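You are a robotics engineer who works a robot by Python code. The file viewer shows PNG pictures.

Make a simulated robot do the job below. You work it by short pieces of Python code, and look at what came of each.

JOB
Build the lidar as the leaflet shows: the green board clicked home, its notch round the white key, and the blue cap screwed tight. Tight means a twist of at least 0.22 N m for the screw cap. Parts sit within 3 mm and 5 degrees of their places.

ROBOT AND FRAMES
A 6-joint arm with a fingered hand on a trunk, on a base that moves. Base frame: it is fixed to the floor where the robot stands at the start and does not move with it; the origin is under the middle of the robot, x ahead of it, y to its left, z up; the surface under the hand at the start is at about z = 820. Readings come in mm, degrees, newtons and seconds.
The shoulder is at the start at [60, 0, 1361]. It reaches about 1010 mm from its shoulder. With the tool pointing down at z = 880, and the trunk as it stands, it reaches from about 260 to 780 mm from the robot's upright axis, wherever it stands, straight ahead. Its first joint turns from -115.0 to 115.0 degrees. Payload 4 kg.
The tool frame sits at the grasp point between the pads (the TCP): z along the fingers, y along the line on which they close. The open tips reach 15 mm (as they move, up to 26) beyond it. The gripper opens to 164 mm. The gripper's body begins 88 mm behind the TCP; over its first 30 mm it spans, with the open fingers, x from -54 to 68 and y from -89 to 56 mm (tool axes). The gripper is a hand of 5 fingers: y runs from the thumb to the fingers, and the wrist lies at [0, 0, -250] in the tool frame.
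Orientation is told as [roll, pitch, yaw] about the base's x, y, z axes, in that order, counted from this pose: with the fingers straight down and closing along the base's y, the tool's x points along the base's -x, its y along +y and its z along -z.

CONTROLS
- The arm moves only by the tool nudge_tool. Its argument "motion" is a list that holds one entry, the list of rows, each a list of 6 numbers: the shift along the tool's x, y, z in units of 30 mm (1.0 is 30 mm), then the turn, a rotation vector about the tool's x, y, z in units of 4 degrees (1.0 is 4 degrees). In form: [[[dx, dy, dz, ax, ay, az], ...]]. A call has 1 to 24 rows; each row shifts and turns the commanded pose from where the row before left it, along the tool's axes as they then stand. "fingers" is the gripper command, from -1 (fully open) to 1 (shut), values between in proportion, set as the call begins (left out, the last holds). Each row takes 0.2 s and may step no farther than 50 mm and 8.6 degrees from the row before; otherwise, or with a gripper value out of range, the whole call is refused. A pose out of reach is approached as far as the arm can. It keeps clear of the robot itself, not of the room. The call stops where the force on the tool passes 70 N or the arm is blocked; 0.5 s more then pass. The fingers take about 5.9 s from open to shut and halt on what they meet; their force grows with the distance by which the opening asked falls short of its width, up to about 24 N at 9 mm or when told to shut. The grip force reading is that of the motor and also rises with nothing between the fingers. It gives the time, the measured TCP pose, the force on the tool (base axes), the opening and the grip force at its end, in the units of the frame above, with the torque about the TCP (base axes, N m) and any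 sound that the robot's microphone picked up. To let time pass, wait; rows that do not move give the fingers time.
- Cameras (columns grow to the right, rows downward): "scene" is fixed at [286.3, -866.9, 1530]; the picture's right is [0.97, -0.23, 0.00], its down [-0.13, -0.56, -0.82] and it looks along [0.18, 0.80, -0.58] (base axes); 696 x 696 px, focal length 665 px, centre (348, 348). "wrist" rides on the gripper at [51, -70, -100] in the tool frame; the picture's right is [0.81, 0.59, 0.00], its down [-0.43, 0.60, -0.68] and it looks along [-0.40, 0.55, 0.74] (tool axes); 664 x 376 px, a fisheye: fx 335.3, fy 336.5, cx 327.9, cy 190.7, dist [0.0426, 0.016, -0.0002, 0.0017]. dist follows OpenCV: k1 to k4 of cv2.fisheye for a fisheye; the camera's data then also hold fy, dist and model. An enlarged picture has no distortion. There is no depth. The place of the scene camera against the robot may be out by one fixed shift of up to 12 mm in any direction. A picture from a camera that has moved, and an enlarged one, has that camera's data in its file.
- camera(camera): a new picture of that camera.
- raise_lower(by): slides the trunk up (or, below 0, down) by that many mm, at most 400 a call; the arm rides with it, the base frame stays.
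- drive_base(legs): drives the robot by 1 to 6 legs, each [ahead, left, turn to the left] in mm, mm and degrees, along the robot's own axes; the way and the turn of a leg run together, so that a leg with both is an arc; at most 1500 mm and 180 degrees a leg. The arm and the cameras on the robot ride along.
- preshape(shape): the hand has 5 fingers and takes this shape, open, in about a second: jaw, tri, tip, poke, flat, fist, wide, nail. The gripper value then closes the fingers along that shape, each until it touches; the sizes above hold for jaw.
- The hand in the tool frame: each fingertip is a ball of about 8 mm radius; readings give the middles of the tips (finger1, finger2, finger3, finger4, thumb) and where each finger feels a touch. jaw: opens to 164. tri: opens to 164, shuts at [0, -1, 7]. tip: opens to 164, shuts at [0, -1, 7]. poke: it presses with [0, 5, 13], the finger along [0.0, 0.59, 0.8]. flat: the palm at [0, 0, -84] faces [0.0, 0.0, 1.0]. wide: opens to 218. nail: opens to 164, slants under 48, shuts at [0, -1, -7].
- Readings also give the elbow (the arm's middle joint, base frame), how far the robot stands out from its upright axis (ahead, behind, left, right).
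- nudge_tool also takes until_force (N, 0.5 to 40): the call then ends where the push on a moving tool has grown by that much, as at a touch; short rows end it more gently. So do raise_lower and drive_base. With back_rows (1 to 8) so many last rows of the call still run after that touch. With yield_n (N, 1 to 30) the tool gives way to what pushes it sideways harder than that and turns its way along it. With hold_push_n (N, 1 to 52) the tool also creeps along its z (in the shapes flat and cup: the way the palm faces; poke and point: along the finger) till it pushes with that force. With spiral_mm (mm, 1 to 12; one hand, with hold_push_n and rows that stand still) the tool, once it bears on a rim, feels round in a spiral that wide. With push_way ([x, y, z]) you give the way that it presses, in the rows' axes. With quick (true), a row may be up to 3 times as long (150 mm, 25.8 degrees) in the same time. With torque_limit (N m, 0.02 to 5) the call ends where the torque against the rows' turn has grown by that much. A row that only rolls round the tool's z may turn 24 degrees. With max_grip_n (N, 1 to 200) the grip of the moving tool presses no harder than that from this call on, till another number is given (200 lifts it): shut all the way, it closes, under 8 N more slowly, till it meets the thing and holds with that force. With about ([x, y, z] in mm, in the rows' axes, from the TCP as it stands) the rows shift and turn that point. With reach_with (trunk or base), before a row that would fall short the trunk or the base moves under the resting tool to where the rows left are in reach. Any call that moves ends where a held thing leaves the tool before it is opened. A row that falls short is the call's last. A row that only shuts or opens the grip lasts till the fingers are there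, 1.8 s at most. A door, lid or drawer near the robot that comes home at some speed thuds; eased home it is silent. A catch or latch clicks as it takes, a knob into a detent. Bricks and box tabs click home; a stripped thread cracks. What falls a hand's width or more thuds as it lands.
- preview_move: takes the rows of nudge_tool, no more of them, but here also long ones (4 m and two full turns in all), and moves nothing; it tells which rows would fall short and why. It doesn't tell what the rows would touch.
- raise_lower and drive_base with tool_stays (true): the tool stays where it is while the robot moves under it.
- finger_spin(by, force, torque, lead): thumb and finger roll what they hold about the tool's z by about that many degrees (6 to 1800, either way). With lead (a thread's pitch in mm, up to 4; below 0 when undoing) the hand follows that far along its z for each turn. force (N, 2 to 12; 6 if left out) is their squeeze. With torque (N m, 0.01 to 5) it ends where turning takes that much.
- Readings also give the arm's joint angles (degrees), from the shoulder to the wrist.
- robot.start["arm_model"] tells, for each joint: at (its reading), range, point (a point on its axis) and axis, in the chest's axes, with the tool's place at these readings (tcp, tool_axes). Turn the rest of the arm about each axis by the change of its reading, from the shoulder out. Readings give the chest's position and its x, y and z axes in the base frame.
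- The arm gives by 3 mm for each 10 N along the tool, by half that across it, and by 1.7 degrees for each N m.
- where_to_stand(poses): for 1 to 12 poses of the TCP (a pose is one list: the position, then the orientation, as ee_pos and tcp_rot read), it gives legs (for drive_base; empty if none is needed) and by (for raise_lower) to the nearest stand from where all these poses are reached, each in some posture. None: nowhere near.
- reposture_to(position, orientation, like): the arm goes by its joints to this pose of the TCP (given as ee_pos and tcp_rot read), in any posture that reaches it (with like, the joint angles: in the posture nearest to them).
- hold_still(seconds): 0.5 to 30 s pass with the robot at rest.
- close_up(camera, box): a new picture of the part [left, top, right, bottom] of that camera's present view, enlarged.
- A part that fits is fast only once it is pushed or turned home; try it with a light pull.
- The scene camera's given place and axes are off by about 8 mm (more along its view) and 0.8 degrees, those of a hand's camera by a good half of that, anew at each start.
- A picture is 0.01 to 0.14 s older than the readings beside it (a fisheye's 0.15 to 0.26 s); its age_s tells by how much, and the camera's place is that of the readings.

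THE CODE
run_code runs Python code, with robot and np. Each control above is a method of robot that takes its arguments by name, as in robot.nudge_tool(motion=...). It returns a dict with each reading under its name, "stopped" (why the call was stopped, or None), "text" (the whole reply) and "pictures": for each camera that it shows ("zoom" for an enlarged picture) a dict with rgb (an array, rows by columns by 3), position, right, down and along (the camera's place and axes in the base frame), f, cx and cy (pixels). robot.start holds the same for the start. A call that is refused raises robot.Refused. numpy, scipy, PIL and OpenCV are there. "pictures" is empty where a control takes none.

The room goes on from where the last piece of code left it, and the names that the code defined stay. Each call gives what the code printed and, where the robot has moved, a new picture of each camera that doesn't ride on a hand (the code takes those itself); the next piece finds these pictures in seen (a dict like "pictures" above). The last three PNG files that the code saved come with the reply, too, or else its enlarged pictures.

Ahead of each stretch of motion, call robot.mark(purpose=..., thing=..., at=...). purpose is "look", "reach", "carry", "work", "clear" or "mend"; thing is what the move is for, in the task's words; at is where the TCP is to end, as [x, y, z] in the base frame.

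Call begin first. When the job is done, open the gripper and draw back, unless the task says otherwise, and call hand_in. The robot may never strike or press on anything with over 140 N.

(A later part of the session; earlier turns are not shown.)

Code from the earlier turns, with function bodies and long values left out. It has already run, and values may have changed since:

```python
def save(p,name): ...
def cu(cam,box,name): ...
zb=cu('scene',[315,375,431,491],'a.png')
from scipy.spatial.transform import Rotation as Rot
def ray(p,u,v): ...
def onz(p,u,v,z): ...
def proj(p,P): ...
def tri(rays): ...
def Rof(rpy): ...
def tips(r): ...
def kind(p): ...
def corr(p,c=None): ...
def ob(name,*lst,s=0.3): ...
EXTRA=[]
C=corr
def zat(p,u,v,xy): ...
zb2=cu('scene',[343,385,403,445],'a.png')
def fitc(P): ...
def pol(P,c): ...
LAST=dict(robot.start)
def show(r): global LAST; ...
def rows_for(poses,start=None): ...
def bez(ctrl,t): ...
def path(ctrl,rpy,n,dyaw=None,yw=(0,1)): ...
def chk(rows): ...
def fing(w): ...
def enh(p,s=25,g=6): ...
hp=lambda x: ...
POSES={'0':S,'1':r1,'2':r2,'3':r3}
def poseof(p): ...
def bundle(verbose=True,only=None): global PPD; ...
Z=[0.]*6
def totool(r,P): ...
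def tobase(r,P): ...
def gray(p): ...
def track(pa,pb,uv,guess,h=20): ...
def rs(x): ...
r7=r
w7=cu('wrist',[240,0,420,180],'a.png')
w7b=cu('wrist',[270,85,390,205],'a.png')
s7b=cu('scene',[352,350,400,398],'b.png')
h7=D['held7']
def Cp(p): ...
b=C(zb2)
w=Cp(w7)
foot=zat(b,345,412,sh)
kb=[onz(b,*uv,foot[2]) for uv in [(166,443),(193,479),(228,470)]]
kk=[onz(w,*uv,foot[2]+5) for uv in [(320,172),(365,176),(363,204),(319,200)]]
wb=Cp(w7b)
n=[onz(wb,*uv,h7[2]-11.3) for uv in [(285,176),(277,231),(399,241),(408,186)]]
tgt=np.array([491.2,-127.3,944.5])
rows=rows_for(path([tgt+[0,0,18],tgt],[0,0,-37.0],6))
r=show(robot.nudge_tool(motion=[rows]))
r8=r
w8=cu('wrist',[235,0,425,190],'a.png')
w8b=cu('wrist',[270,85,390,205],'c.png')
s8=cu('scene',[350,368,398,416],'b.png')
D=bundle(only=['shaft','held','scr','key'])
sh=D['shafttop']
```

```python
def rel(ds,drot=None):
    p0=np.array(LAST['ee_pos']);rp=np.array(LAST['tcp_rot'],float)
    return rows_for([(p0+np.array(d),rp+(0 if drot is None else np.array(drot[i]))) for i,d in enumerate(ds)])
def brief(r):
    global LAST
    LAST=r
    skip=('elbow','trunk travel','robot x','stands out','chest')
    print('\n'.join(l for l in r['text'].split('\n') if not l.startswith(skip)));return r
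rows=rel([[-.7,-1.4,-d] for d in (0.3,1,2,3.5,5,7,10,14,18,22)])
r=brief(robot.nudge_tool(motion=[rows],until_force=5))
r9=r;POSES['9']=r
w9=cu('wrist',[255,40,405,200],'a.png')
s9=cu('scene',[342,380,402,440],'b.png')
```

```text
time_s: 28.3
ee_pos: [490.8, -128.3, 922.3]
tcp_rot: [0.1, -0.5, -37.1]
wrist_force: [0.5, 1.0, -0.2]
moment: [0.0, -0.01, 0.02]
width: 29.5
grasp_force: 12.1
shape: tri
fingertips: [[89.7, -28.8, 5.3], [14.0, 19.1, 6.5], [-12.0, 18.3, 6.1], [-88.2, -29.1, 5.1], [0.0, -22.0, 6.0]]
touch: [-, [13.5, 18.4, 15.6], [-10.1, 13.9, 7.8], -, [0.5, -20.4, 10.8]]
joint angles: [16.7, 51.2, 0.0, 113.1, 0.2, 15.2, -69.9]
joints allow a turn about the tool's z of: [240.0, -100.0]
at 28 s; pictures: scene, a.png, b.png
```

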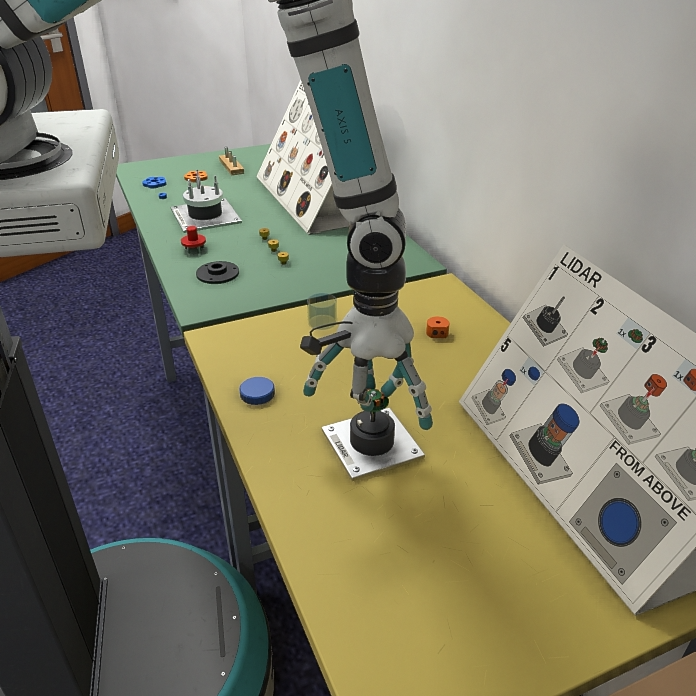

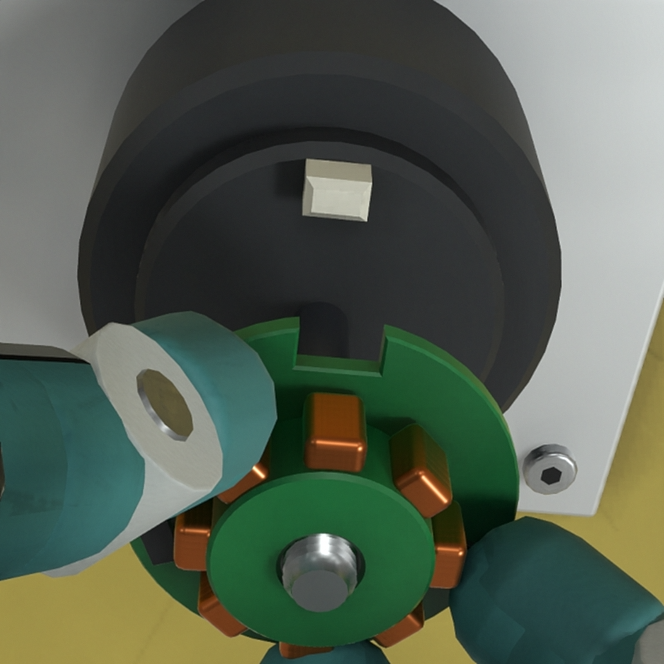

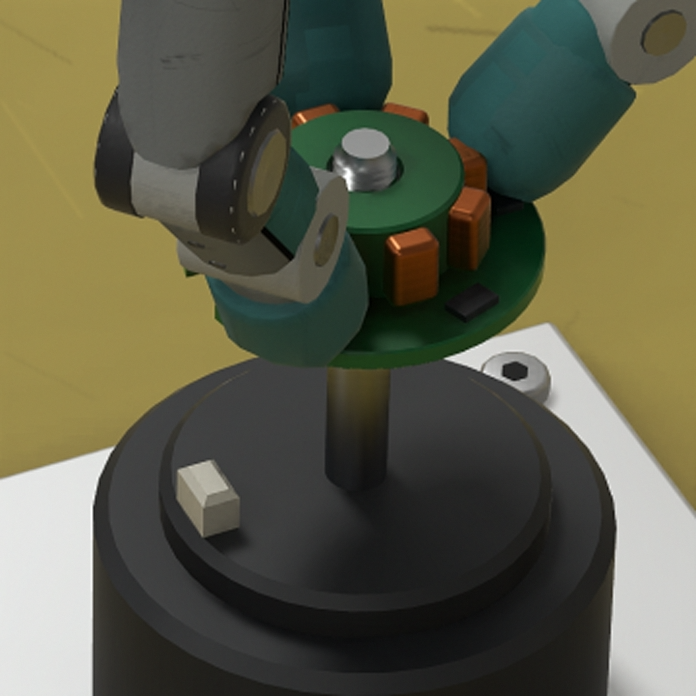

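```python
w=C(w9)
kk=[onz(w,*uv,873.3) for uv in [(307,177),(371,183),(368,221),(303,214)]];print('key',pol(kk[0],kk[1]),pol(kk[3],kk[2]),np.mean(kk,0))
n=[onz(w,*uv,906.8) for uv in [(298,331),(293,368),(383,376),(389,339)]];print('notch',pol(n[0],n[3]),pol(n[1],n[2]),np.mean(n,0))
rows=rel([[0.1,0.15,-d] for d in (4,9,14,19,23.5,27,29,30.5,32,33.3,34.5,35.5,36.5,37.5,38.5)])
r=brief(robot.nudge_tool(motion=[rows],until_force=5))
r10=r
w10=cu('wrist',[255,80,405,230],'a.png')
s10=cu('scene',[342,388,402,448],'b.png')
```

```text
key [  7.8 -78.8] [  8.1 -79.8] [ 470.3  -132.66  873.3 ]
notch [  9.4 -79. ] [  9.5 -79.2] [ 471.3  -132.39  906.8 ]
time_s: 31.9
ee_pos: [489.7, -128.3, 885.5]
tcp_rot: [0.3, -0.4, -37.1]
wrist_force: [0.7, -0.2, -0.4]
moment: [0.03, 0.01, 0.01]
width: 29.5
grasp_force: 11.6
shape: tri
fingertips: [[89.7, -28.8, 5.3], [14.0, 19.1, 6.5], [-11.8, 17.6, 6.2], [-88.2, -29.1, 5.1], [-0.1, -22.1, 6.5]]
touch: [-, [13.1, 18.2, 15.0], [-9.0, 13.7, 6.7], -, [-0.3, -20.4, 10.8]]
joint angles: [16.6, 56.7, 0.0, 110.1, 0.3, 12.8, -69.9]
joints allow a turn about the tool's z of: [240.0, -100.0]
heard: snap
stopped in row 15: the force on the tool changed by as much as was asked; the commanded pose now lies on the row's line, as far along as the tool got
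at 32 s; pictures: scene, a.png, b.png
```

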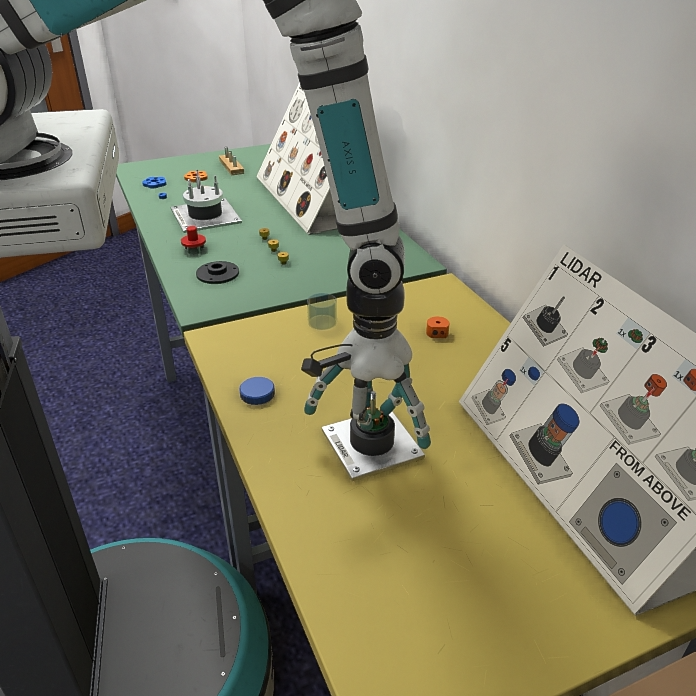

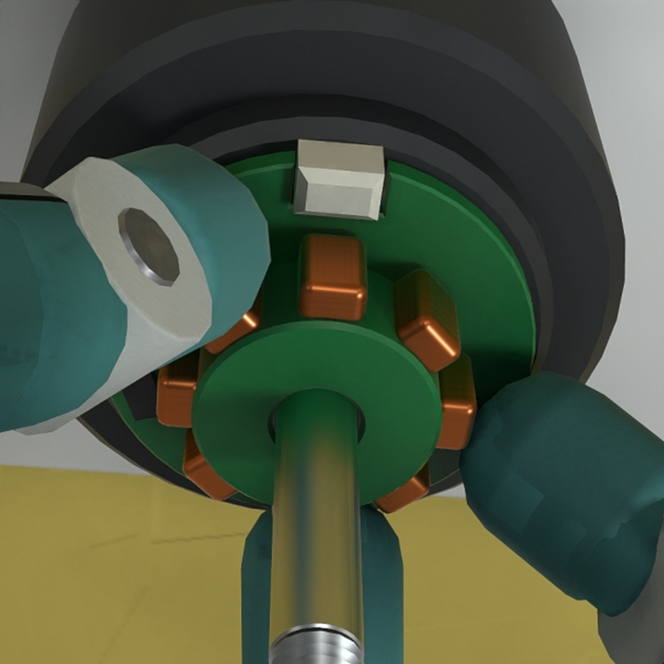

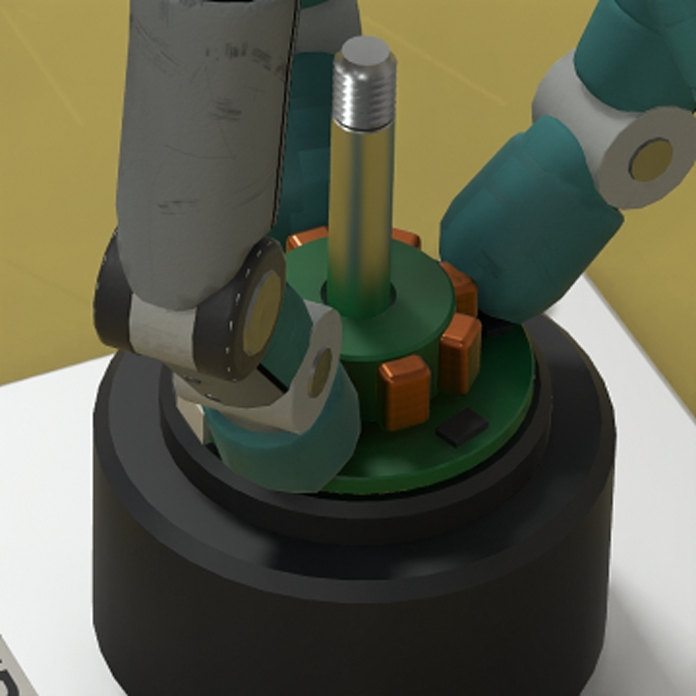

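```python
robot.mark(purpose='work',thing='green board',at=[489.7,-128.3,887])
rows=rel([[0,0,d] for d in (.6,1.2,1.7,2.2,2.7,3.2,3.7)])
r=brief(robot.nudge_tool(motion=[rows],until_force=2.5))
s11=cu('scene',[342,388,402,448],'b.png')
print(track(s10,s11,(430,400),np.zeros(2),h=40))
```

```text
time_s: 33.1
ee_pos: [489.6, -128.5, 885.6]
tcp_rot: [0.3, -0.4, -37.1]
wrist_force: [0.0, 2.0, -1.1]
moment: [0.06, 0.04, -0.06]
width: 29.6
grasp_force: 11.8
shape: tri
fingertips: [[89.7, -28.8, 5.3], [14.0, 19.1, 6.5], [-12.3, 17.6, 5.9], [-88.2, -29.1, 5.1], [-0.1, -22.1, 6.5]]
touch: [-, [12.9, 17.5, 15.5], [-8.8, 12.4, 6.1], -, [0.4, -19.5, 10.7]]
joint angles: [16.8, 56.7, 0.0, 110.1, 0.7, 12.7, -70.3]
joints allow a turn about the tool's z of: [240.0, -100.0]
stopped in row 4: the force on the tool changed by as much as was asked; the commanded pose now lies on the row's line, as far along as the tool got
(array([430.05, 400.05]), 0.99859219789505)
at 33 s; pictures: scene, b.png
```

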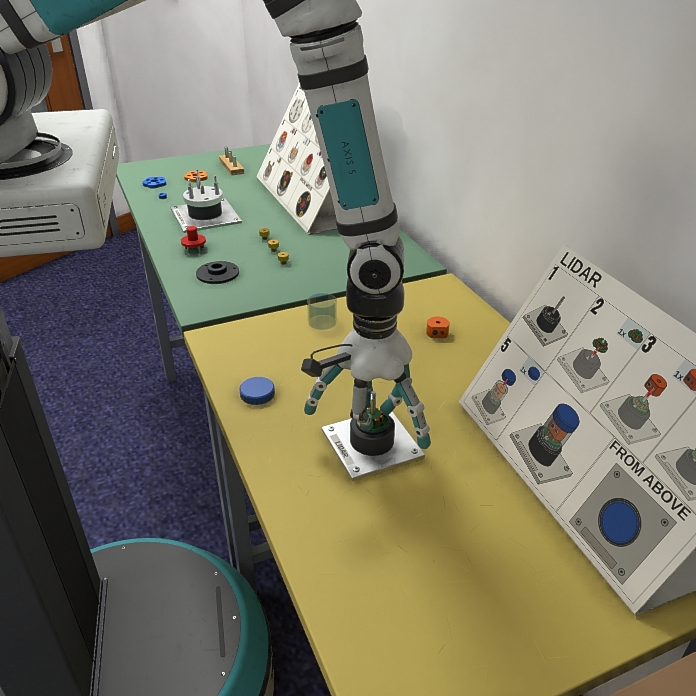

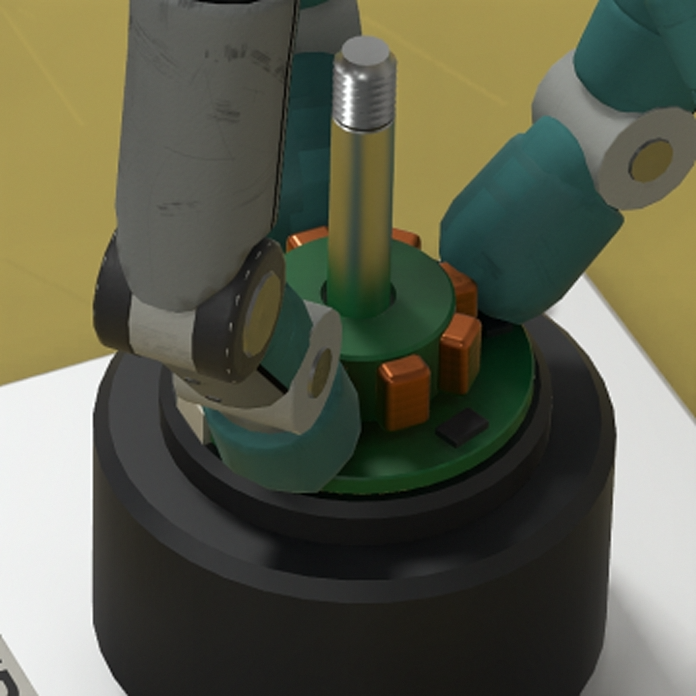

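```python
LB=np.array([655,-64,823.]);LT=np.array([804,-43,1084.]);LU=(LT-LB);LL=np.linalg.norm(LU);LU/=LL;LV=np.array([.145,-.989,0]);LV-=LU*(LV@LU);LV/=np.linalg.norm(LV)
def leafd(P):
    d=P-LB;a=np.clip(d@LU,0,LL);b=np.clip(d@LV,0,430);return np.linalg.norm(d-a*LU-b*LV)
HP=np.array([[113,-37,-11],[-113,-37,-11],[90,-29,5],[-90,-29,5],[0,-75,-40],[45,60,-40],[-45,60,-40],[60,-82,-110]])
def clear(ps): return min(leafd(q+Rof(rp)@h) for q,rp in ps for h in HP)
p0=np.array(LAST['ee_pos']);tg_=np.array([688.4,142.2,874])
ps=path([p0+[0,0,110],p0+[-10,20,130],[640,150,960],tg_+[0,0,50],tg_],[0,0,42.3],21,yw=(.12,.95))
print(np.array([np.r_[q,rp[2]] for q,rp in ps]),clear(ps))
rows=rows_for(ps);chk(rows)
if clear(ps)>45:
    robot.mark(purpose='clear',thing='green board',at=list(p0))
    r=brief(robot.nudge_tool(motion=[[Z]],fingers=fing(56)))
    robot.mark(purpose='reach',thing='orange head',at=list(tg_))
    r=brief(robot.nudge_tool(motion=[rows_for(ps)]))
    r12=r;POSES['12']=r
    w12=cu('wrist',[245,65,425,245],'a.png')
    s12=cu('scene',[400,278,476,354],'b.png')
    s12b=cu('scene',[342,388,402,448],'c.png')
```

```text
[[ 489.6  -128.49  889.05  -37.1 ]
 [ 489.57 -128.38  897.42  -37.1 ]
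 [ 489.56 -127.76  910.71  -37.1 ]
 [ 490.   -125.35  928.76  -37.1 ]
 [ 492.71 -117.38  950.2   -34.25]
 [ 501.34  -98.38  968.48  -28.2 ]
 [ 514.28  -73.99  976.9   -21.96]
 [ 528.78  -49.05  979.28  -15.72]
 [ 544.04  -24.46  978.36   -9.47]
 [ 559.84   -0.37  975.29   -3.23]
 [ 576.1    23.14  970.61    3.01]
 [ 592.79   46.03  964.53    9.25]
 [ 609.91   68.17  957.07   15.49]
 [ 627.47   89.37  948.05   21.73]
 [ 645.45  109.2   937.     27.98]
 [ 662.45  125.68  923.86   33.81]
 [ 675.75  136.27  909.73   38.59]
 [ 684.13  141.08  895.55   42.3 ]
 [ 687.59  142.16  883.81   42.3 ]
 [ 688.35  142.21  876.46   42.3 ]
 [ 688.4   142.2   874.     42.3 ]] 65.60836461258609
rows 21 max mm 28.969556069360028 max deg 6.241725116495237
time_s: 34.8
ee_pos: [492.2, -129.2, 887.4]
tcp_rot: [0.1, -0.4, -37.0]
wrist_force: [0.4, 0.5, 0.1]
mean force: [-0.02, 0.49, -0.11]
moment: [0.0, 0.03, 0.02]
width: 54.4
grasp_force: 0.2
shape: tri
fingertips: [[112.2, -36.0, -10.4], [21.5, 29.6, 6.6], [-21.5, 29.3, 7.0], [-111.6, -36.2, -10.4], [-0.8, -36.3, 7.5]]
joint angles: [16.8, 56.7, 0.0, 110.1, 0.2, 12.7, -69.8]
joints allow a turn about the tool's z of: [240.0, -100.0]
time_s: 39.4
ee_pos: [687.7, 144.3, 873.4]
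tcp_rot: [0.0, 0.2, 42.0]
wrist_force: [0.1, 0.2, 0.0]
moment: [0.02, 0.03, -0.01]
width: 54.4
grasp_force: 0.1
shape: tri
fingertips: [[112.5, -37.4, -10.7], [21.5, 29.6, 6.6], [-21.5, 29.3, 7.0], [-112.1, -35.2, -9.9], [-0.8, -36.3, 7.5]]
joint angles: [-12.8, 76.0, 0.0, 63.8, 0.0, 40.4, -119.1]
joints allow a turn about the tool's z of: [290.0, -50.0]
at 39 s; pictures: scene, a.png, b.png, c.png
```

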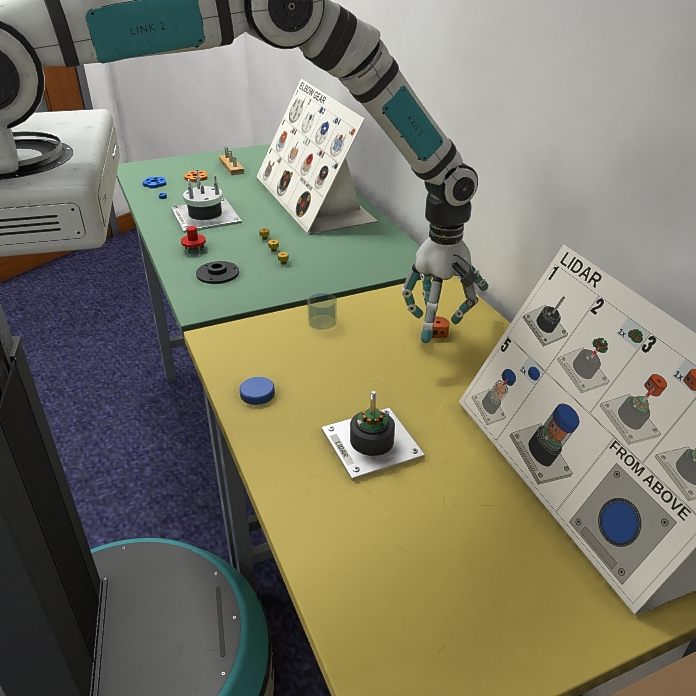

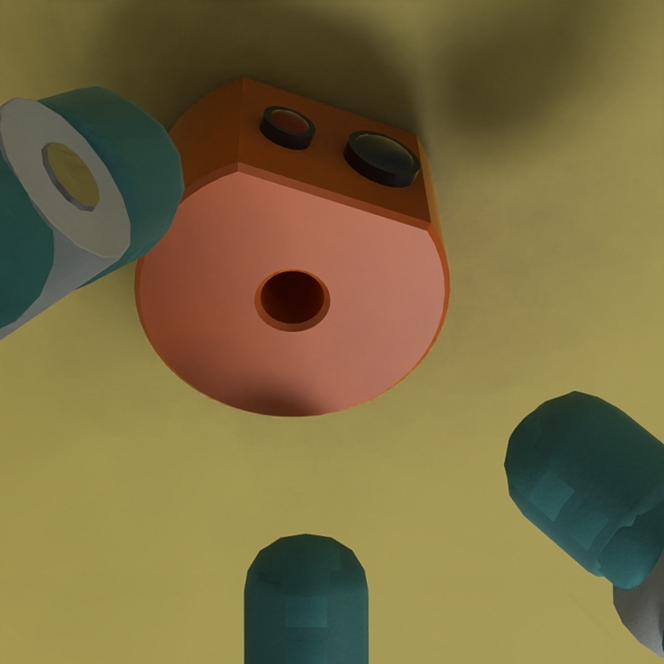

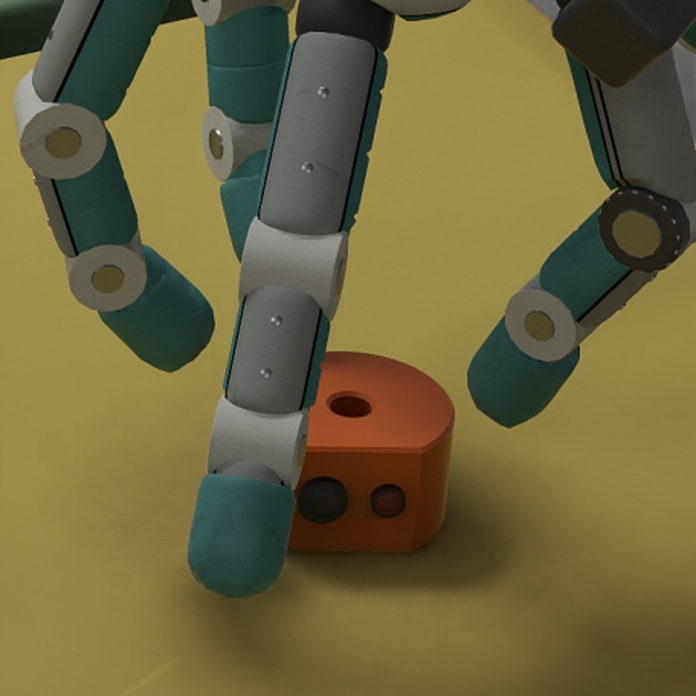

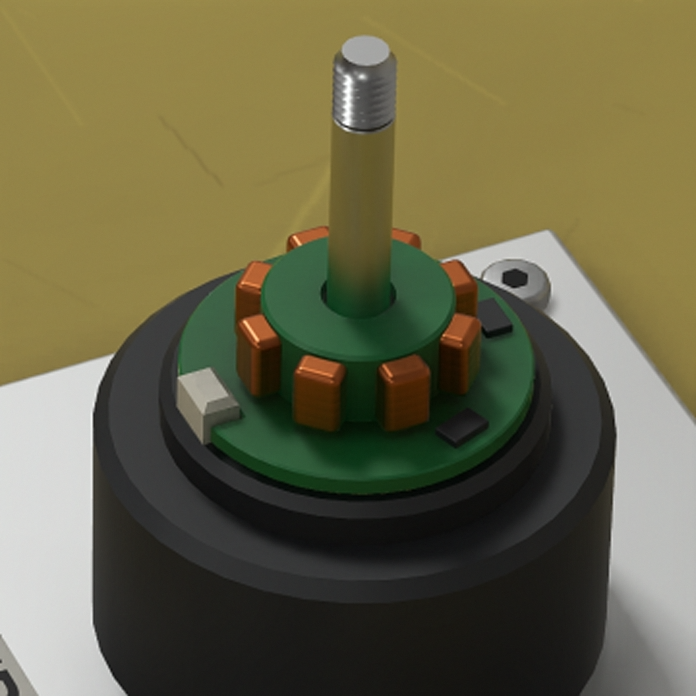

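```python
ob('orangehole',(w12,292,299.5),(s12,350,404.5),s=.15)
ob('f3_12',(w12,306,595),s=.4);ob('f2_12',(w12,567,455),(s12,174,332),s=.4);ob('th_12',(w12,100,170),(s12,508,385),s=.4)
D=bundle(only=['orange','_12'])
co=D['orangehole']-PPD['12'][:3];print(co)
w=C(w12)
print(onz(w,292,299.5,co[2]),fitc([onz(w,*uv,co[2]) for uv in [(141,290),(444,290),(295,416),(238,171),(427,230),(180,205)]]))
f_=[onz(w,*uv,co[2]) for uv in [(238,171),(427,230)]];print('flat',pol(f_[0],f_[1]),pol((f_[0]+f_[1])/2,co))
print('hub top',zat(C(s12b),358,296,D['shafttop']),D['shafttop'])
```

```text
cost 62.81082966513175 scene [ 1.34  2.29 14.5   0.59 -0.3  -0.22] +- [1.72 1.52 2.83 0.08 0.08 0.12] 
wrist [-0.94 -1.06 -4.57 -0.63  0.3   0.39] +- [0.42 0.37 0.62 0.11 0.12 0.14]
f2_12 [652.09 150.88 865.58] +- [0.44 0.64 0.61] res [0.13 0.65]
f3_12 [683.44 180.55 866.36] +- [0.51 0.65 0.66] res [0.28]
orangehole [688.73 142.4  847.61] +- [0.39 0.51 0.44] res [0.16 0.09 0.12 0.05 0.12]
th_12 [712.03 116.28 865.02] +- [0.47 0.71 0.6 ] res [0.64 0.08]
0 [-0.01 -0.12 -0.26 -0.   -0.02 -0.1 ]
1 [ 0.77 -0.2   0.01 -0.03 -0.07  0.07]
2 [-0.03 -0.13 -0.16  0.01  0.03 -0.02]
3 [-0.64  0.17 -0.   -0.01  0.02  0.03]
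7 [-0.1   0.24  0.2   0.01 -0.05 -0.02]
8 [0.18 0.19 0.53 0.07 0.   0.05]
9 [-0.  0. -0. -0. -0.  0.]
12 [-0.12 -0.14 -0.32 -0.   -0.01  0.01]
[688.86 142.54 847.94]
[688.89 142.5  847.94] (array([688.77, 142.68]), np.float64(20.371660395982047), array([-0.07, -0.08,  0.06,  0.09,  0.02, -0.03]))
flat [ 25.4 -13.9] [  15.9 -104.2]
hub top [ 491.15 -128.18  882.07] [ 491.1  -128.17  921.86]
at 39 s; pictures: none, as the robot has not moved
```

```python
tg_=np.array([688.8,142.6,843])
robot.mark(purpose='reach',thing='orange head',at=list(tg_))
r=brief(robot.nudge_tool(motion=[rows_for(path([tg_+[0,0,18],tg_],[0,0,42],5))]))
r13=r
w13=cu('wrist',[245,75,425,255],'c.png')
s13=cu('scene',[400,278,476,354],'b.png')
u,m=track(s12,s13,(352,404),np.zeros(2),h=22);print(u,m)
if m>.8 and np.linalg.norm(u-[352,404])<4:
    r=brief(robot.nudge_tool(motion=[[Z,Z,Z]],fingers=1,max_grip_n=14))
    r14=r
    w14=cu('wrist',[245,75,425,255],'a.png')
    s14=cu('scene',[400,278,476,354],'b.png')
```

```text
time_s: 41.3
ee_pos: [689.7, 140.6, 841.8]
tcp_rot: [0.4, 0.0, 42.4]
wrist_force: [0.8, 0.7, 0.1]
moment: [-0.03, 0.0, -0.01]
width: 54.4
grasp_force: 0.0
shape: tri
fingertips: [[112.5, -37.4, -10.7], [21.5, 29.6, 6.6], [-21.5, 29.3, 7.0], [-112.1, -35.2, -9.9], [-0.8, -36.3, 7.5]]
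joint angles: [-12.4, 80.4, 0.0, 60.0, 0.6, 39.6, -120.5]
joints allow a turn about the tool's z of: [290.0, -50.0]
[359.35 404.85] 0.6819593906402588
at 41 s; pictures: scene, c.png, b.png
```

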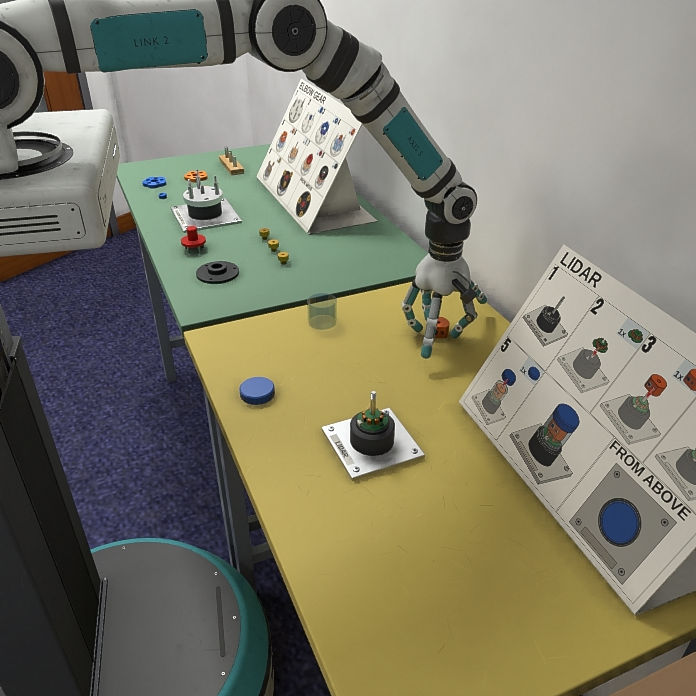

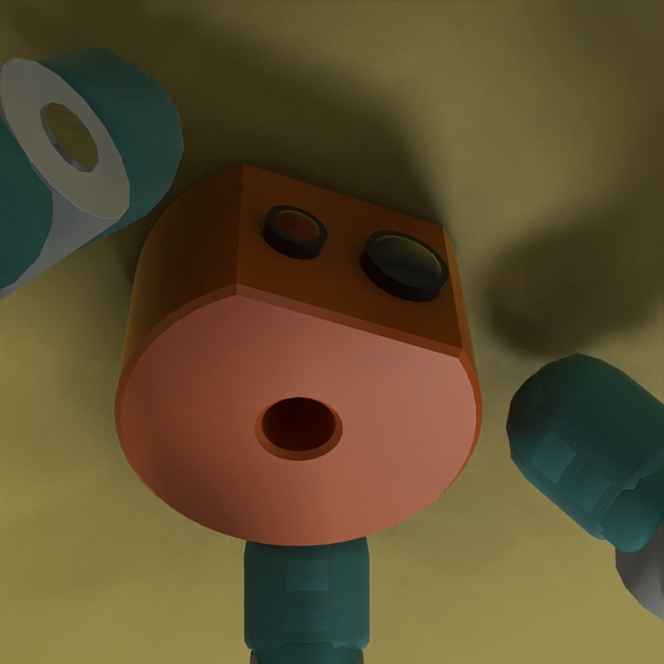

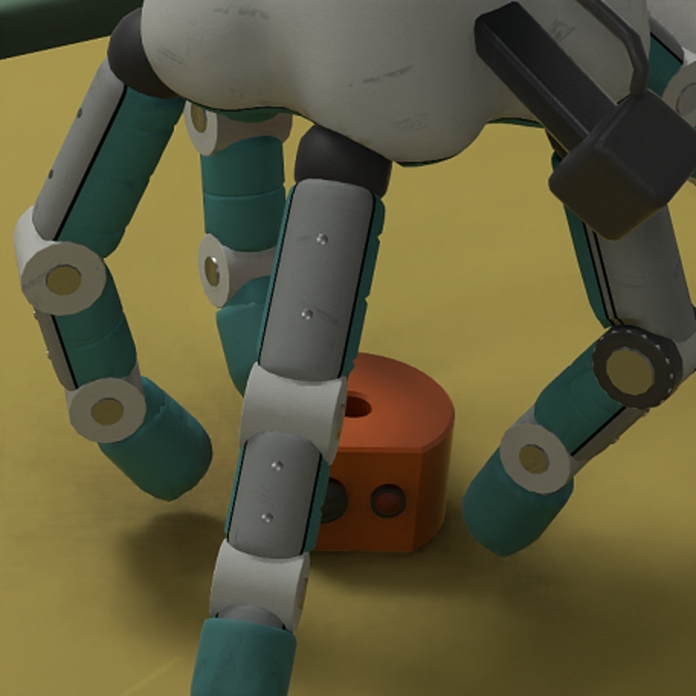

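```python
print(onz(C(w13),298.5,428,847.9))
r=brief(robot.nudge_tool(motion=[[Z,Z,Z]],fingers=1,max_grip_n=14))
r14=r
w14=cu('wrist',[245,75,425,255],'a.png')
s14=cu('scene',[400,278,476,354],'b.png')
```

```text
[690.24 141.15 847.9 ]
time_s: 43.4
ee_pos: [689.6, 140.6, 841.7]
tcp_rot: [0.4, -0.2, 42.4]
wrist_force: [0.4, 0.0, -0.8]
mean force: [-0.08, 0.0, 0.28]
moment: [0.02, 0.0, 0.01]
width: 36.1
grasp_force: 10.0
shape: tri
fingertips: [[97.6, -30.5, 1.3], [16.1, 22.5, 5.7], [-15.9, 21.8, 6.4], [-94.0, -30.9, 2.8], [0.0, -26.3, 7.0]]
touch: [-, [11.9, 17.8, 5.4], [-12.5, 18.6, 6.5], -, [-0.5, -20.4, 6.7]]
joint angles: [-12.4, 80.4, 0.0, 60.0, 0.7, 39.6, -120.5]
joints allow a turn about the tool's z of: [290.0, -50.0]
at 43 s; pictures: scene, a.png, b.png
```

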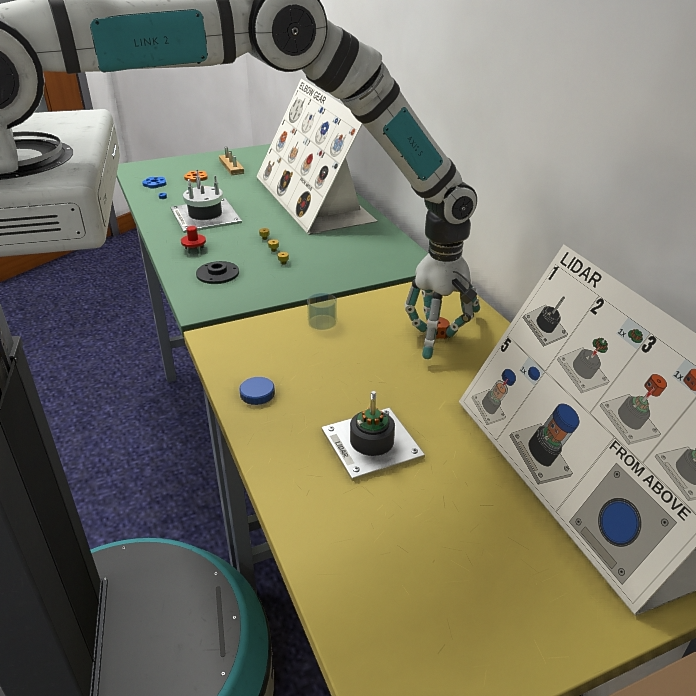

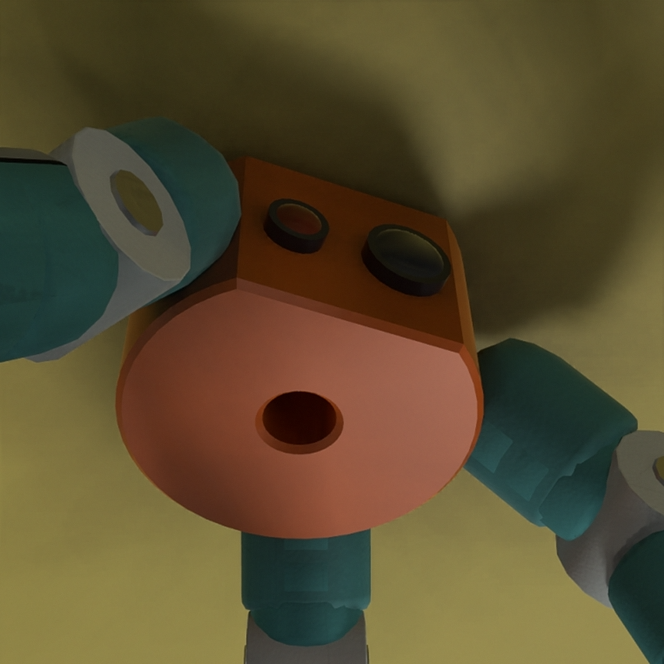

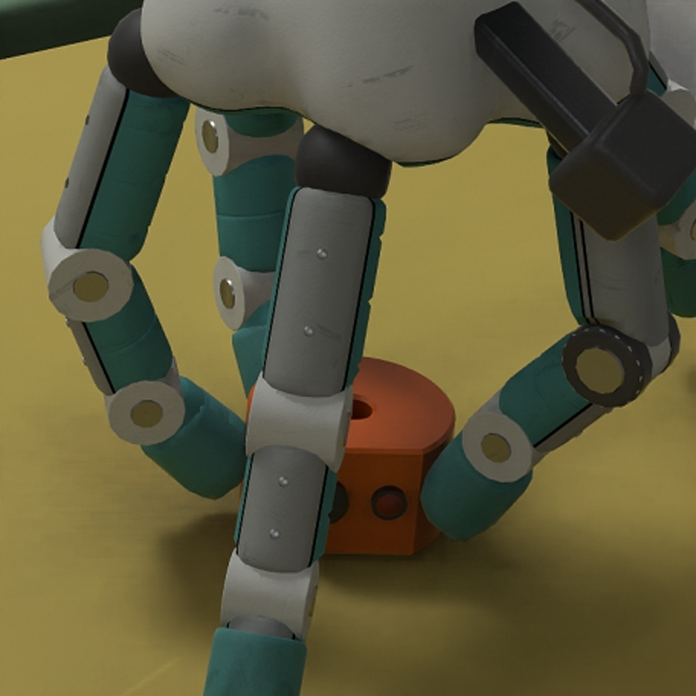

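```python
p0=np.array(LAST['ee_pos']);tg_=np.array([491.0,-128.6,951])
ps=path([p0+[0,0,90],[630,130,990],tg_+[0,25,60],tg_+[0,0,45],tg_],[0.2,-0.2,-22.8],22,yw=(.08,.9))
print(np.array([np.r_[q,rp[2]] for q,rp in ps])[[0,1,2,3,-7,-6,-5,-4,-3,-2,-1]],clear(ps))
rows=rows_for(ps);chk(rows)
if clear(ps)>45:
    robot.mark(purpose='carry',thing='orange head',at=[491,-128.3,903])
    r=brief(robot.nudge_tool(motion=[rows]))
    r15=r;POSES['15']=r
    w15=cu('wrist',[235,0,425,190],'a.png')
    w15b=cu('wrist',[245,75,425,255],'c.png')
    s15=cu('scene',[342,355,406,419],'b.png')
```

```text
[[ 689.57  140.59  844.75   42.4 ]
 [ 689.26  140.51  852.16   42.4 ]
 [ 688.02  140.06  863.86   42.4 ]
 [ 684.71  138.4   879.56   41.68]
 [ 516.06  -77.39  990.16  -16.27]
 [ 504.65  -98.23  986.92  -20.69]
 [ 496.44 -114.71  980.33  -22.8 ]
 [ 492.12 -124.81  969.99  -22.8 ]
 [ 491.09 -128.06  959.7   -22.8 ]
 [ 491.   -128.57  953.18  -22.8 ]
 [ 491.   -128.6   951.    -22.8 ]] 65.71782442314613
rows 22 max mm 26.871163218046707 max deg 4.957516895754542
time_s: 48.2
ee_pos: [490.0, -127.7, 953.0]
tcp_rot: [0.3, -0.4, -23.2]
wrist_force: [0.7, 0.5, 0.4]
moment: [-0.02, 0.01, -0.04]
width: 36.5
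grasp_force: 10.1
shape: tri
fingertips: [[97.6, -30.5, 1.3], [16.1, 22.5, 5.7], [-15.9, 21.8, 6.4], [-90.9, -28.1, 4.9], [0.0, -26.3, 7.0]]
touch: [-, [12.1, 18.1, 6.3], [-13.6, 18.4, 6.0], -, [0.2, -21.2, 7.0]]
joint angles: [16.8, 46.4, 0.0, 115.6, 0.9, 17.5, -84.5]
joints allow a turn about the tool's z of: [250.0, -90.0]
at 48 s; pictures: scene, a.png, c.png, b.png
```

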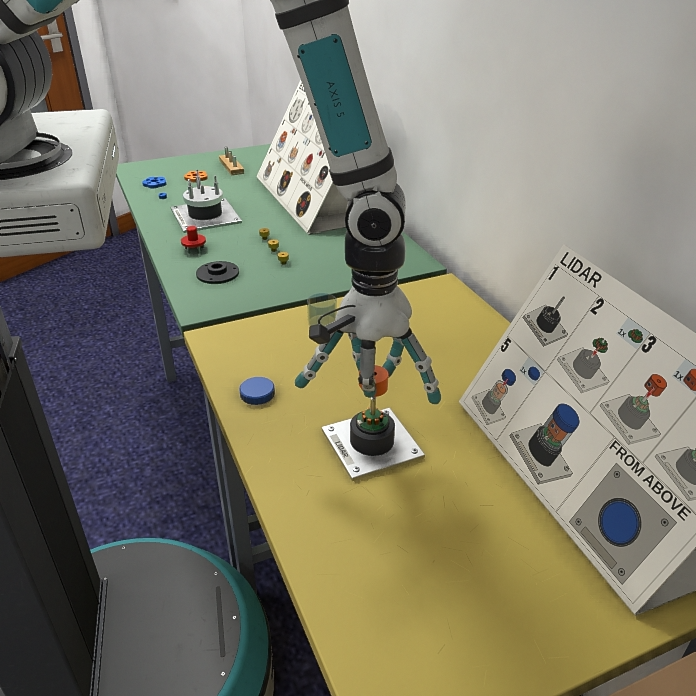

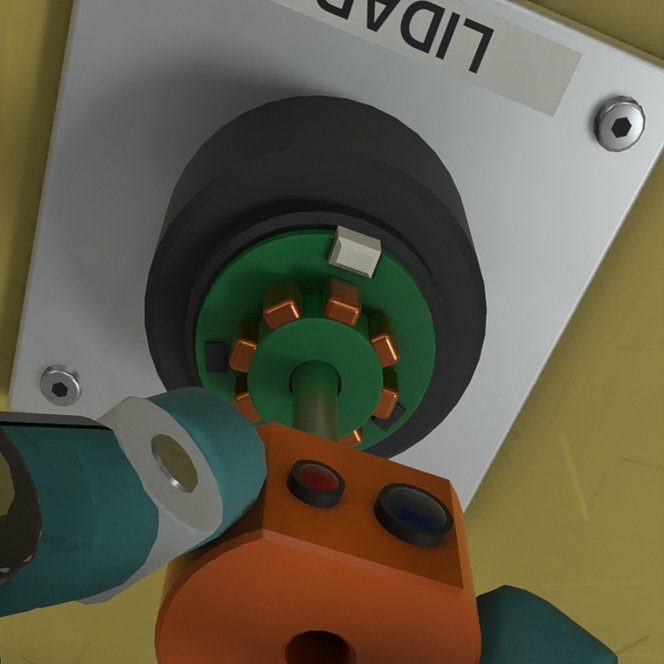

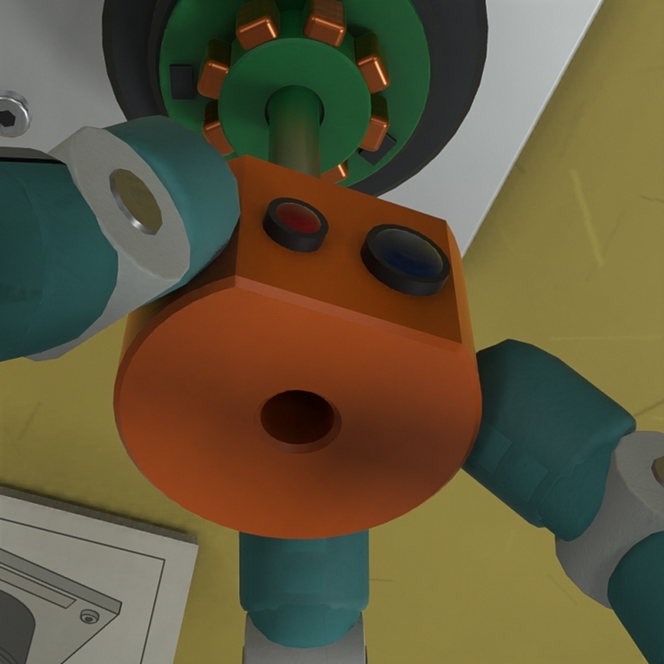

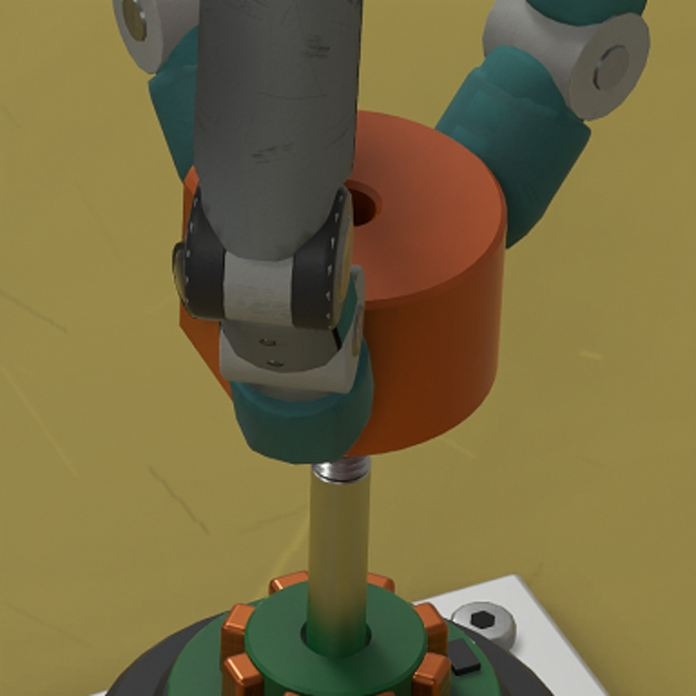

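```python
ob('held15',(w15b,298,420.5),(s15,345.5,202.5),s=.15)
ob('scrA',(w15,59.5,389),s=.15);ob('scrC',(w15,622,127.5),s=.15);ob('keytop',(w15,354.5,259),s=.12)
ob('oc_top',(w15b,464,341),(s15,184,182),s=.25);ob('oc_bot',(w15b,446,221),(s15,180,324),s=.25)
ob('hubc',(w15b,294.5,108),(s12b,358,296),s=.2)
EXTRA.append(lambda P:(P['hubc']-P['shafttop'])[:2]/.25)
D=bundle(only=['shaft','held15','oc_','hubc'])
sh=D['shafttop'];print('offset',D['held15']-sh,totool(r15,D['held15']-PPD['15'][:3]),D['oc_top']-D['oc_bot'])
w=Cp(w15b);zt_=D['held15'][2]
f_=[onz(w,*uv,zt_) for uv in [(235,288),(459,351)]];print('flat',pol(f_[0],f_[1]),pol((f_[0]+f_[1])/2,D['held15']))
f_=[onz(w,*uv,zt_-25) for uv in [(245,156),(446,221)]];print('flat',pol(f_[0],f_[1]),pol((f_[0]+f_[1])/2,D['held15']))
print(proj(Cp(w15b),[sh+[0,0,d] for d in (-40,0,10,36)]),proj(Cp(s15),[sh+[0,0,d] for d in (-40,0,10,36)]))
```

```text
cost 69.37742276058324 scene [ 2.27  2.39 14.83  0.59 -0.33 -0.27] +- [1.69 1.46 2.79 0.07 0.08 0.12] 
wrist [-0.92 -1.06 -4.48 -0.63  0.3   0.33] +- [0.42 0.36 0.61 0.1  0.12 0.14]
held15 [ 491.33 -127.74  955.26] +- [0.56 0.55 0.72] res [0.04 0.04]
hubc [ 491.34 -128.43  882.03] +- [0.55 0.47 0.83] res [0.26 0.21]
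oc_bot [ 471.86 -117.68  931.04] +- [0.57 0.68 0.92] res [0.06 0.06]
oc_top [ 472.13 -117.7   954.47] +- [0.59 0.75 0.91] res [0.01 0.01]
shafttop [ 491.41 -128.42  921.97] +- [0.53 0.44 0.7 ] res [0.11 0.12]
0 [ 0.08 -0.18 -0.32 -0.   -0.02 -0.1 ]
1 [ 0.74 -0.22  0.03 -0.03 -0.07  0.07]
2 [-0.03 -0.1  -0.14  0.01  0.03 -0.02]
3 [-0.64  0.13 -0.02 -0.01  0.02  0.03]
7 [ 0.18 -0.01  0.3   0.01 -0.06 -0.03]
8 [ 0.47 -0.07  0.65  0.07 -0.01  0.04]
9 [-0. -0. -0.  0.  0.  0.]
12 [-0.05 -0.13 -0.31 -0.   -0.01  0.01]
15 [-0.93  0.65 -0.15 -0.02  0.01  0.02]
offset [-0.08  0.68 33.3 ] [-2.37  0.27 -2.4 ] [ 0.27 -0.03 23.43]
flat [ 26.  -78.9] [  16.  -169.9]
flat [ 26.7 -79.7] [  16.8 -170.8]
[[293.91 109.82]
 [293.33 253.33]
 [293.15 297.66]
 [292.59 435.2 ]] [[334.98 637.67]
 [341.51 406.6 ]
 [343.19 347.11]
 [347.66 189.09]]
at 48 s; pictures: none, as the robot has not moved
```

```python
rows=rel([[.3,-.65,-d] for d in (2.5,5.5,7.5,9,10.5,12,14.5,18,22.5,27.5,32.5,37.5,42,45,47,48.3,49.4,50.4,51.4,52.4)])
r=brief(robot.nudge_tool(motion=[rows],until_force=5))
r16=r;POSES['16']=r
w16=cu('wrist',[245,75,425,255],'a.png')
s16=cu('scene',[342,380,406,444],'b.png')
```

```text
time_s: 52.5
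ee_pos: [489.8, -128.0, 904.7]
tcp_rot: [0.3, -0.5, -23.2]
wrist_force: [-0.7, -0.1, 1.0]
moment: [-0.01, 0.01, 0.02]
width: 35.6
grasp_force: 13.3
shape: tri
fingertips: [[98.0, -32.1, 2.1], [16.6, 20.7, 7.3], [-15.9, 21.8, 6.4], [-90.9, -28.1, 4.9], [0.0, -26.3, 7.0]]
touch: [-, [12.5, 17.7, 6.6], [-12.6, 18.2, 7.3], -, [-0.1, -20.5, 6.9]]
joint angles: [16.8, 53.8, 0.0, 112.0, 1.0, 13.7, -84.6]
joints allow a turn about the tool's z of: [260.0, -90.0]
stopped in row 19: the force on the tool changed by as much as was asked; the commanded pose now lies on the row's line, as far along as the tool got
at 53 s; pictures: scene, a.png, b.png
```

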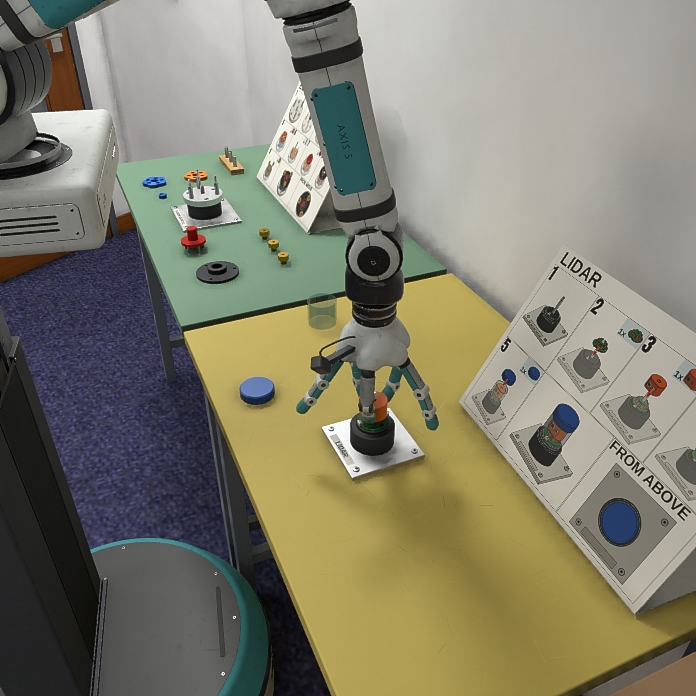

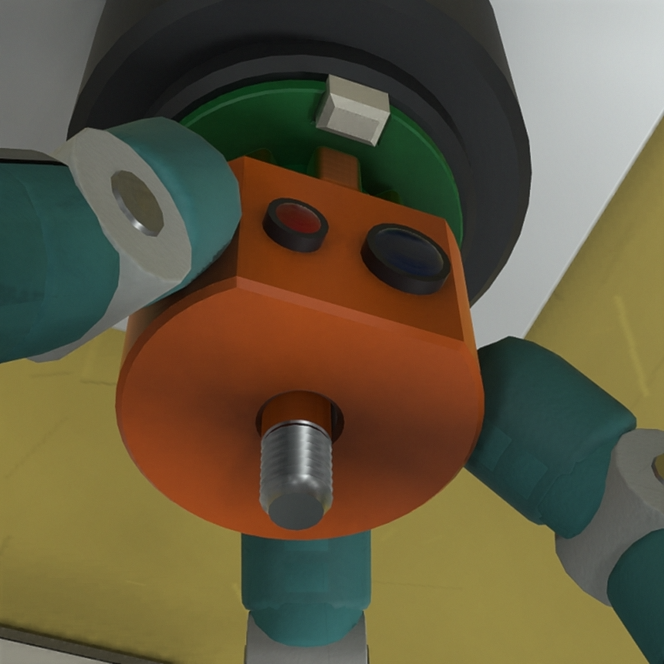

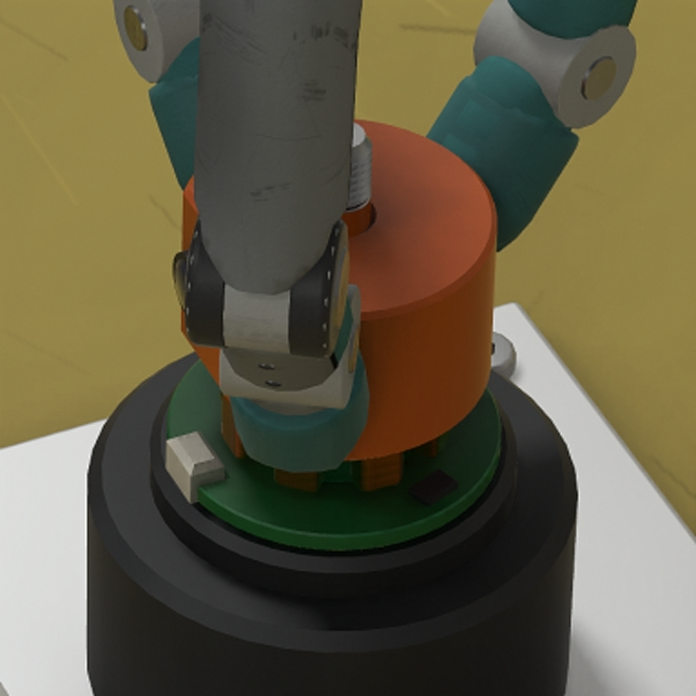

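```python
print('top',zat(C(s16),340.5,213.5,sh),'bottom corner',zat(C(s16),182,331,D['oc_bot']+[0,-.6,0]))
w=C(w16)
f_=[onz(w,*uv,907) for uv in [(236,288),(461,351)]];print('flat',pol(f_[0],f_[1]))
f_=[onz(w,*uv,883) for uv in [(245,156),(447,220)]];print('flat',pol(f_[0],f_[1]))
f_=[onz(w,*uv,874) for uv in [(315,125),(375,146)]];print('key',pol(f_[0],f_[1]))
zt2=cu('scene',[297,286,347,336],'a.png')
print(D['tubebot'],D['tubetop'])
```

```text
top [ 491.57 -128.46  908.54] bottom corner [ 472.39 -118.41  883.39]
flat [ 26.  -78.7]
flat [ 26.5 -79.2]
key [  8.2 -80.4]
[481.62 228.64 822.45] [481.78 228.13 872.52]
at 53 s; pictures: a.png
```

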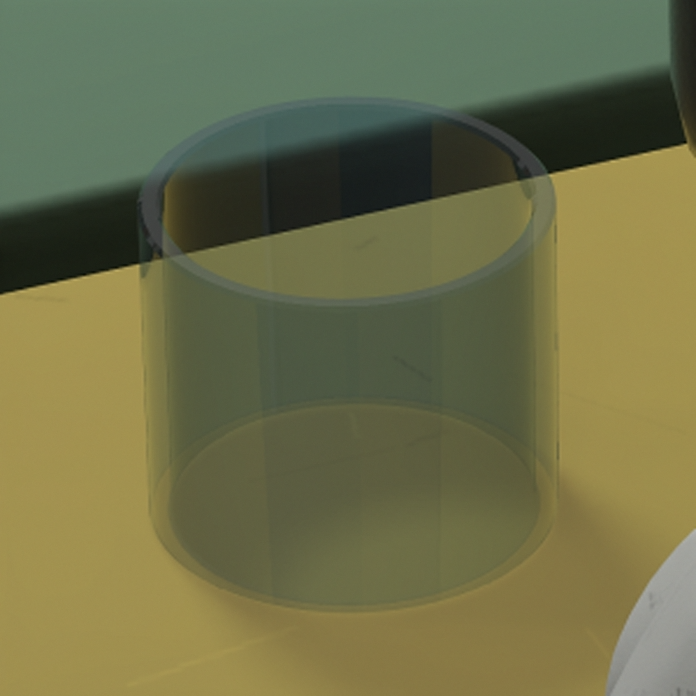

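```python
p0=np.array(LAST['ee_pos'])
robot.mark(purpose='clear',thing='orange head',at=list(p0))
r=brief(robot.nudge_tool(motion=[[Z]],fingers=fing(52)))
p0=np.array(LAST['ee_pos']);tg_=np.array([481.7,229,896])
ps=path([p0+[0,0,85],p0+[0,30,90],tg_+[0,-40,70],tg_+[0,0,55],tg_],[0,0,-23],18)
print(np.array([np.r_[q,rp[2]] for q,rp in ps]),clear(ps))
rows=rows_for(ps);chk(rows)
robot.mark(purpose='reach',thing='clear tube',at=list(tg_))
r=brief(robot.nudge_tool(motion=[rows],fingers=fing(72)))
r17=r;POSES['17']=r
w17=cu('wrist',[235,55,425,245],'a.png')
s17=cu('scene',[287,266,357,336],'b.png')
s17b=cu('scene',[342,384,402,444],'c.png')
```

```text
time_s: 54.2
ee_pos: [489.6, -128.5, 904.2]
tcp_rot: [0.3, -0.4, -23.2]
wrist_force: [0.4, 0.3, 0.1]
mean force: [0.02, -0.04, 0.68]
moment: [0.02, 0.01, 0.0]
width: 51.5
grasp_force: 0.0
shape: tri
fingertips: [[111.8, -35.8, -9.4], [19.4, 28.6, 7.0], [-19.8, 28.4, 6.7], [-111.9, -36.4, -9.8], [0.0, -34.0, 6.7]]
joint angles: [16.9, 53.8, 0.0, 112.0, 1.1, 13.7, -84.8]
joints allow a turn about the tool's z of: [260.0, -90.0]
[[ 489.6  -128.46  908.75  -23.2 ]
 [ 489.6  -127.9   919.79  -23.19]
 [ 489.55 -124.42  936.95  -23.18]
 [ 489.29 -110.67  956.29  -23.17]
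 [ 488.69  -83.02  968.78  -23.16]
 [ 487.95  -50.69  973.84  -23.14]
 [ 487.19  -17.96  975.09  -23.13]
 [ 486.42   14.79  974.25  -23.11]
 [ 485.64   47.47  971.94  -23.1 ]
 [ 484.87   80.05  968.42  -23.08]
 [ 484.12  112.46  963.68  -23.07]
 [ 483.38  144.63  957.44  -23.05]
 [ 482.68  176.25  948.93  -23.04]
 [ 482.13  203.2   937.64  -23.02]
 [ 481.81  220.82  923.48  -23.01]
 [ 481.71  227.74  908.92  -23.01]
 [ 481.7   228.94  899.25  -23.  ]
 [ 481.7   229.    896.    -23.  ]] 131.90894964234786
rows 18 max mm 32.77165860654258 max deg 0.040911264157884694
time_s: 58.2
ee_pos: [480.7, 230.1, 894.1]
tcp_rot: [-0.1, 0.0, -22.7]
wrist_force: [0.5, -0.5, -0.3]
moment: [-0.01, 0.03, -0.01]
width: 69.6
grasp_force: 0.0
shape: tri
fingertips: [[109.5, -35.2, -8.2], [25.5, 36.3, 7.6], [-26.1, 35.8, 7.1], [-112.2, -36.2, -10.8], [-0.1, -43.8, 6.7]]
joint angles: [-28.6, 57.2, 0.0, 105.2, -0.3, 17.7, -38.4]
joints allow a turn about the tool's z of: [210.0, -130.0]
at 58 s; pictures: scene, a.png, b.png, c.png
```

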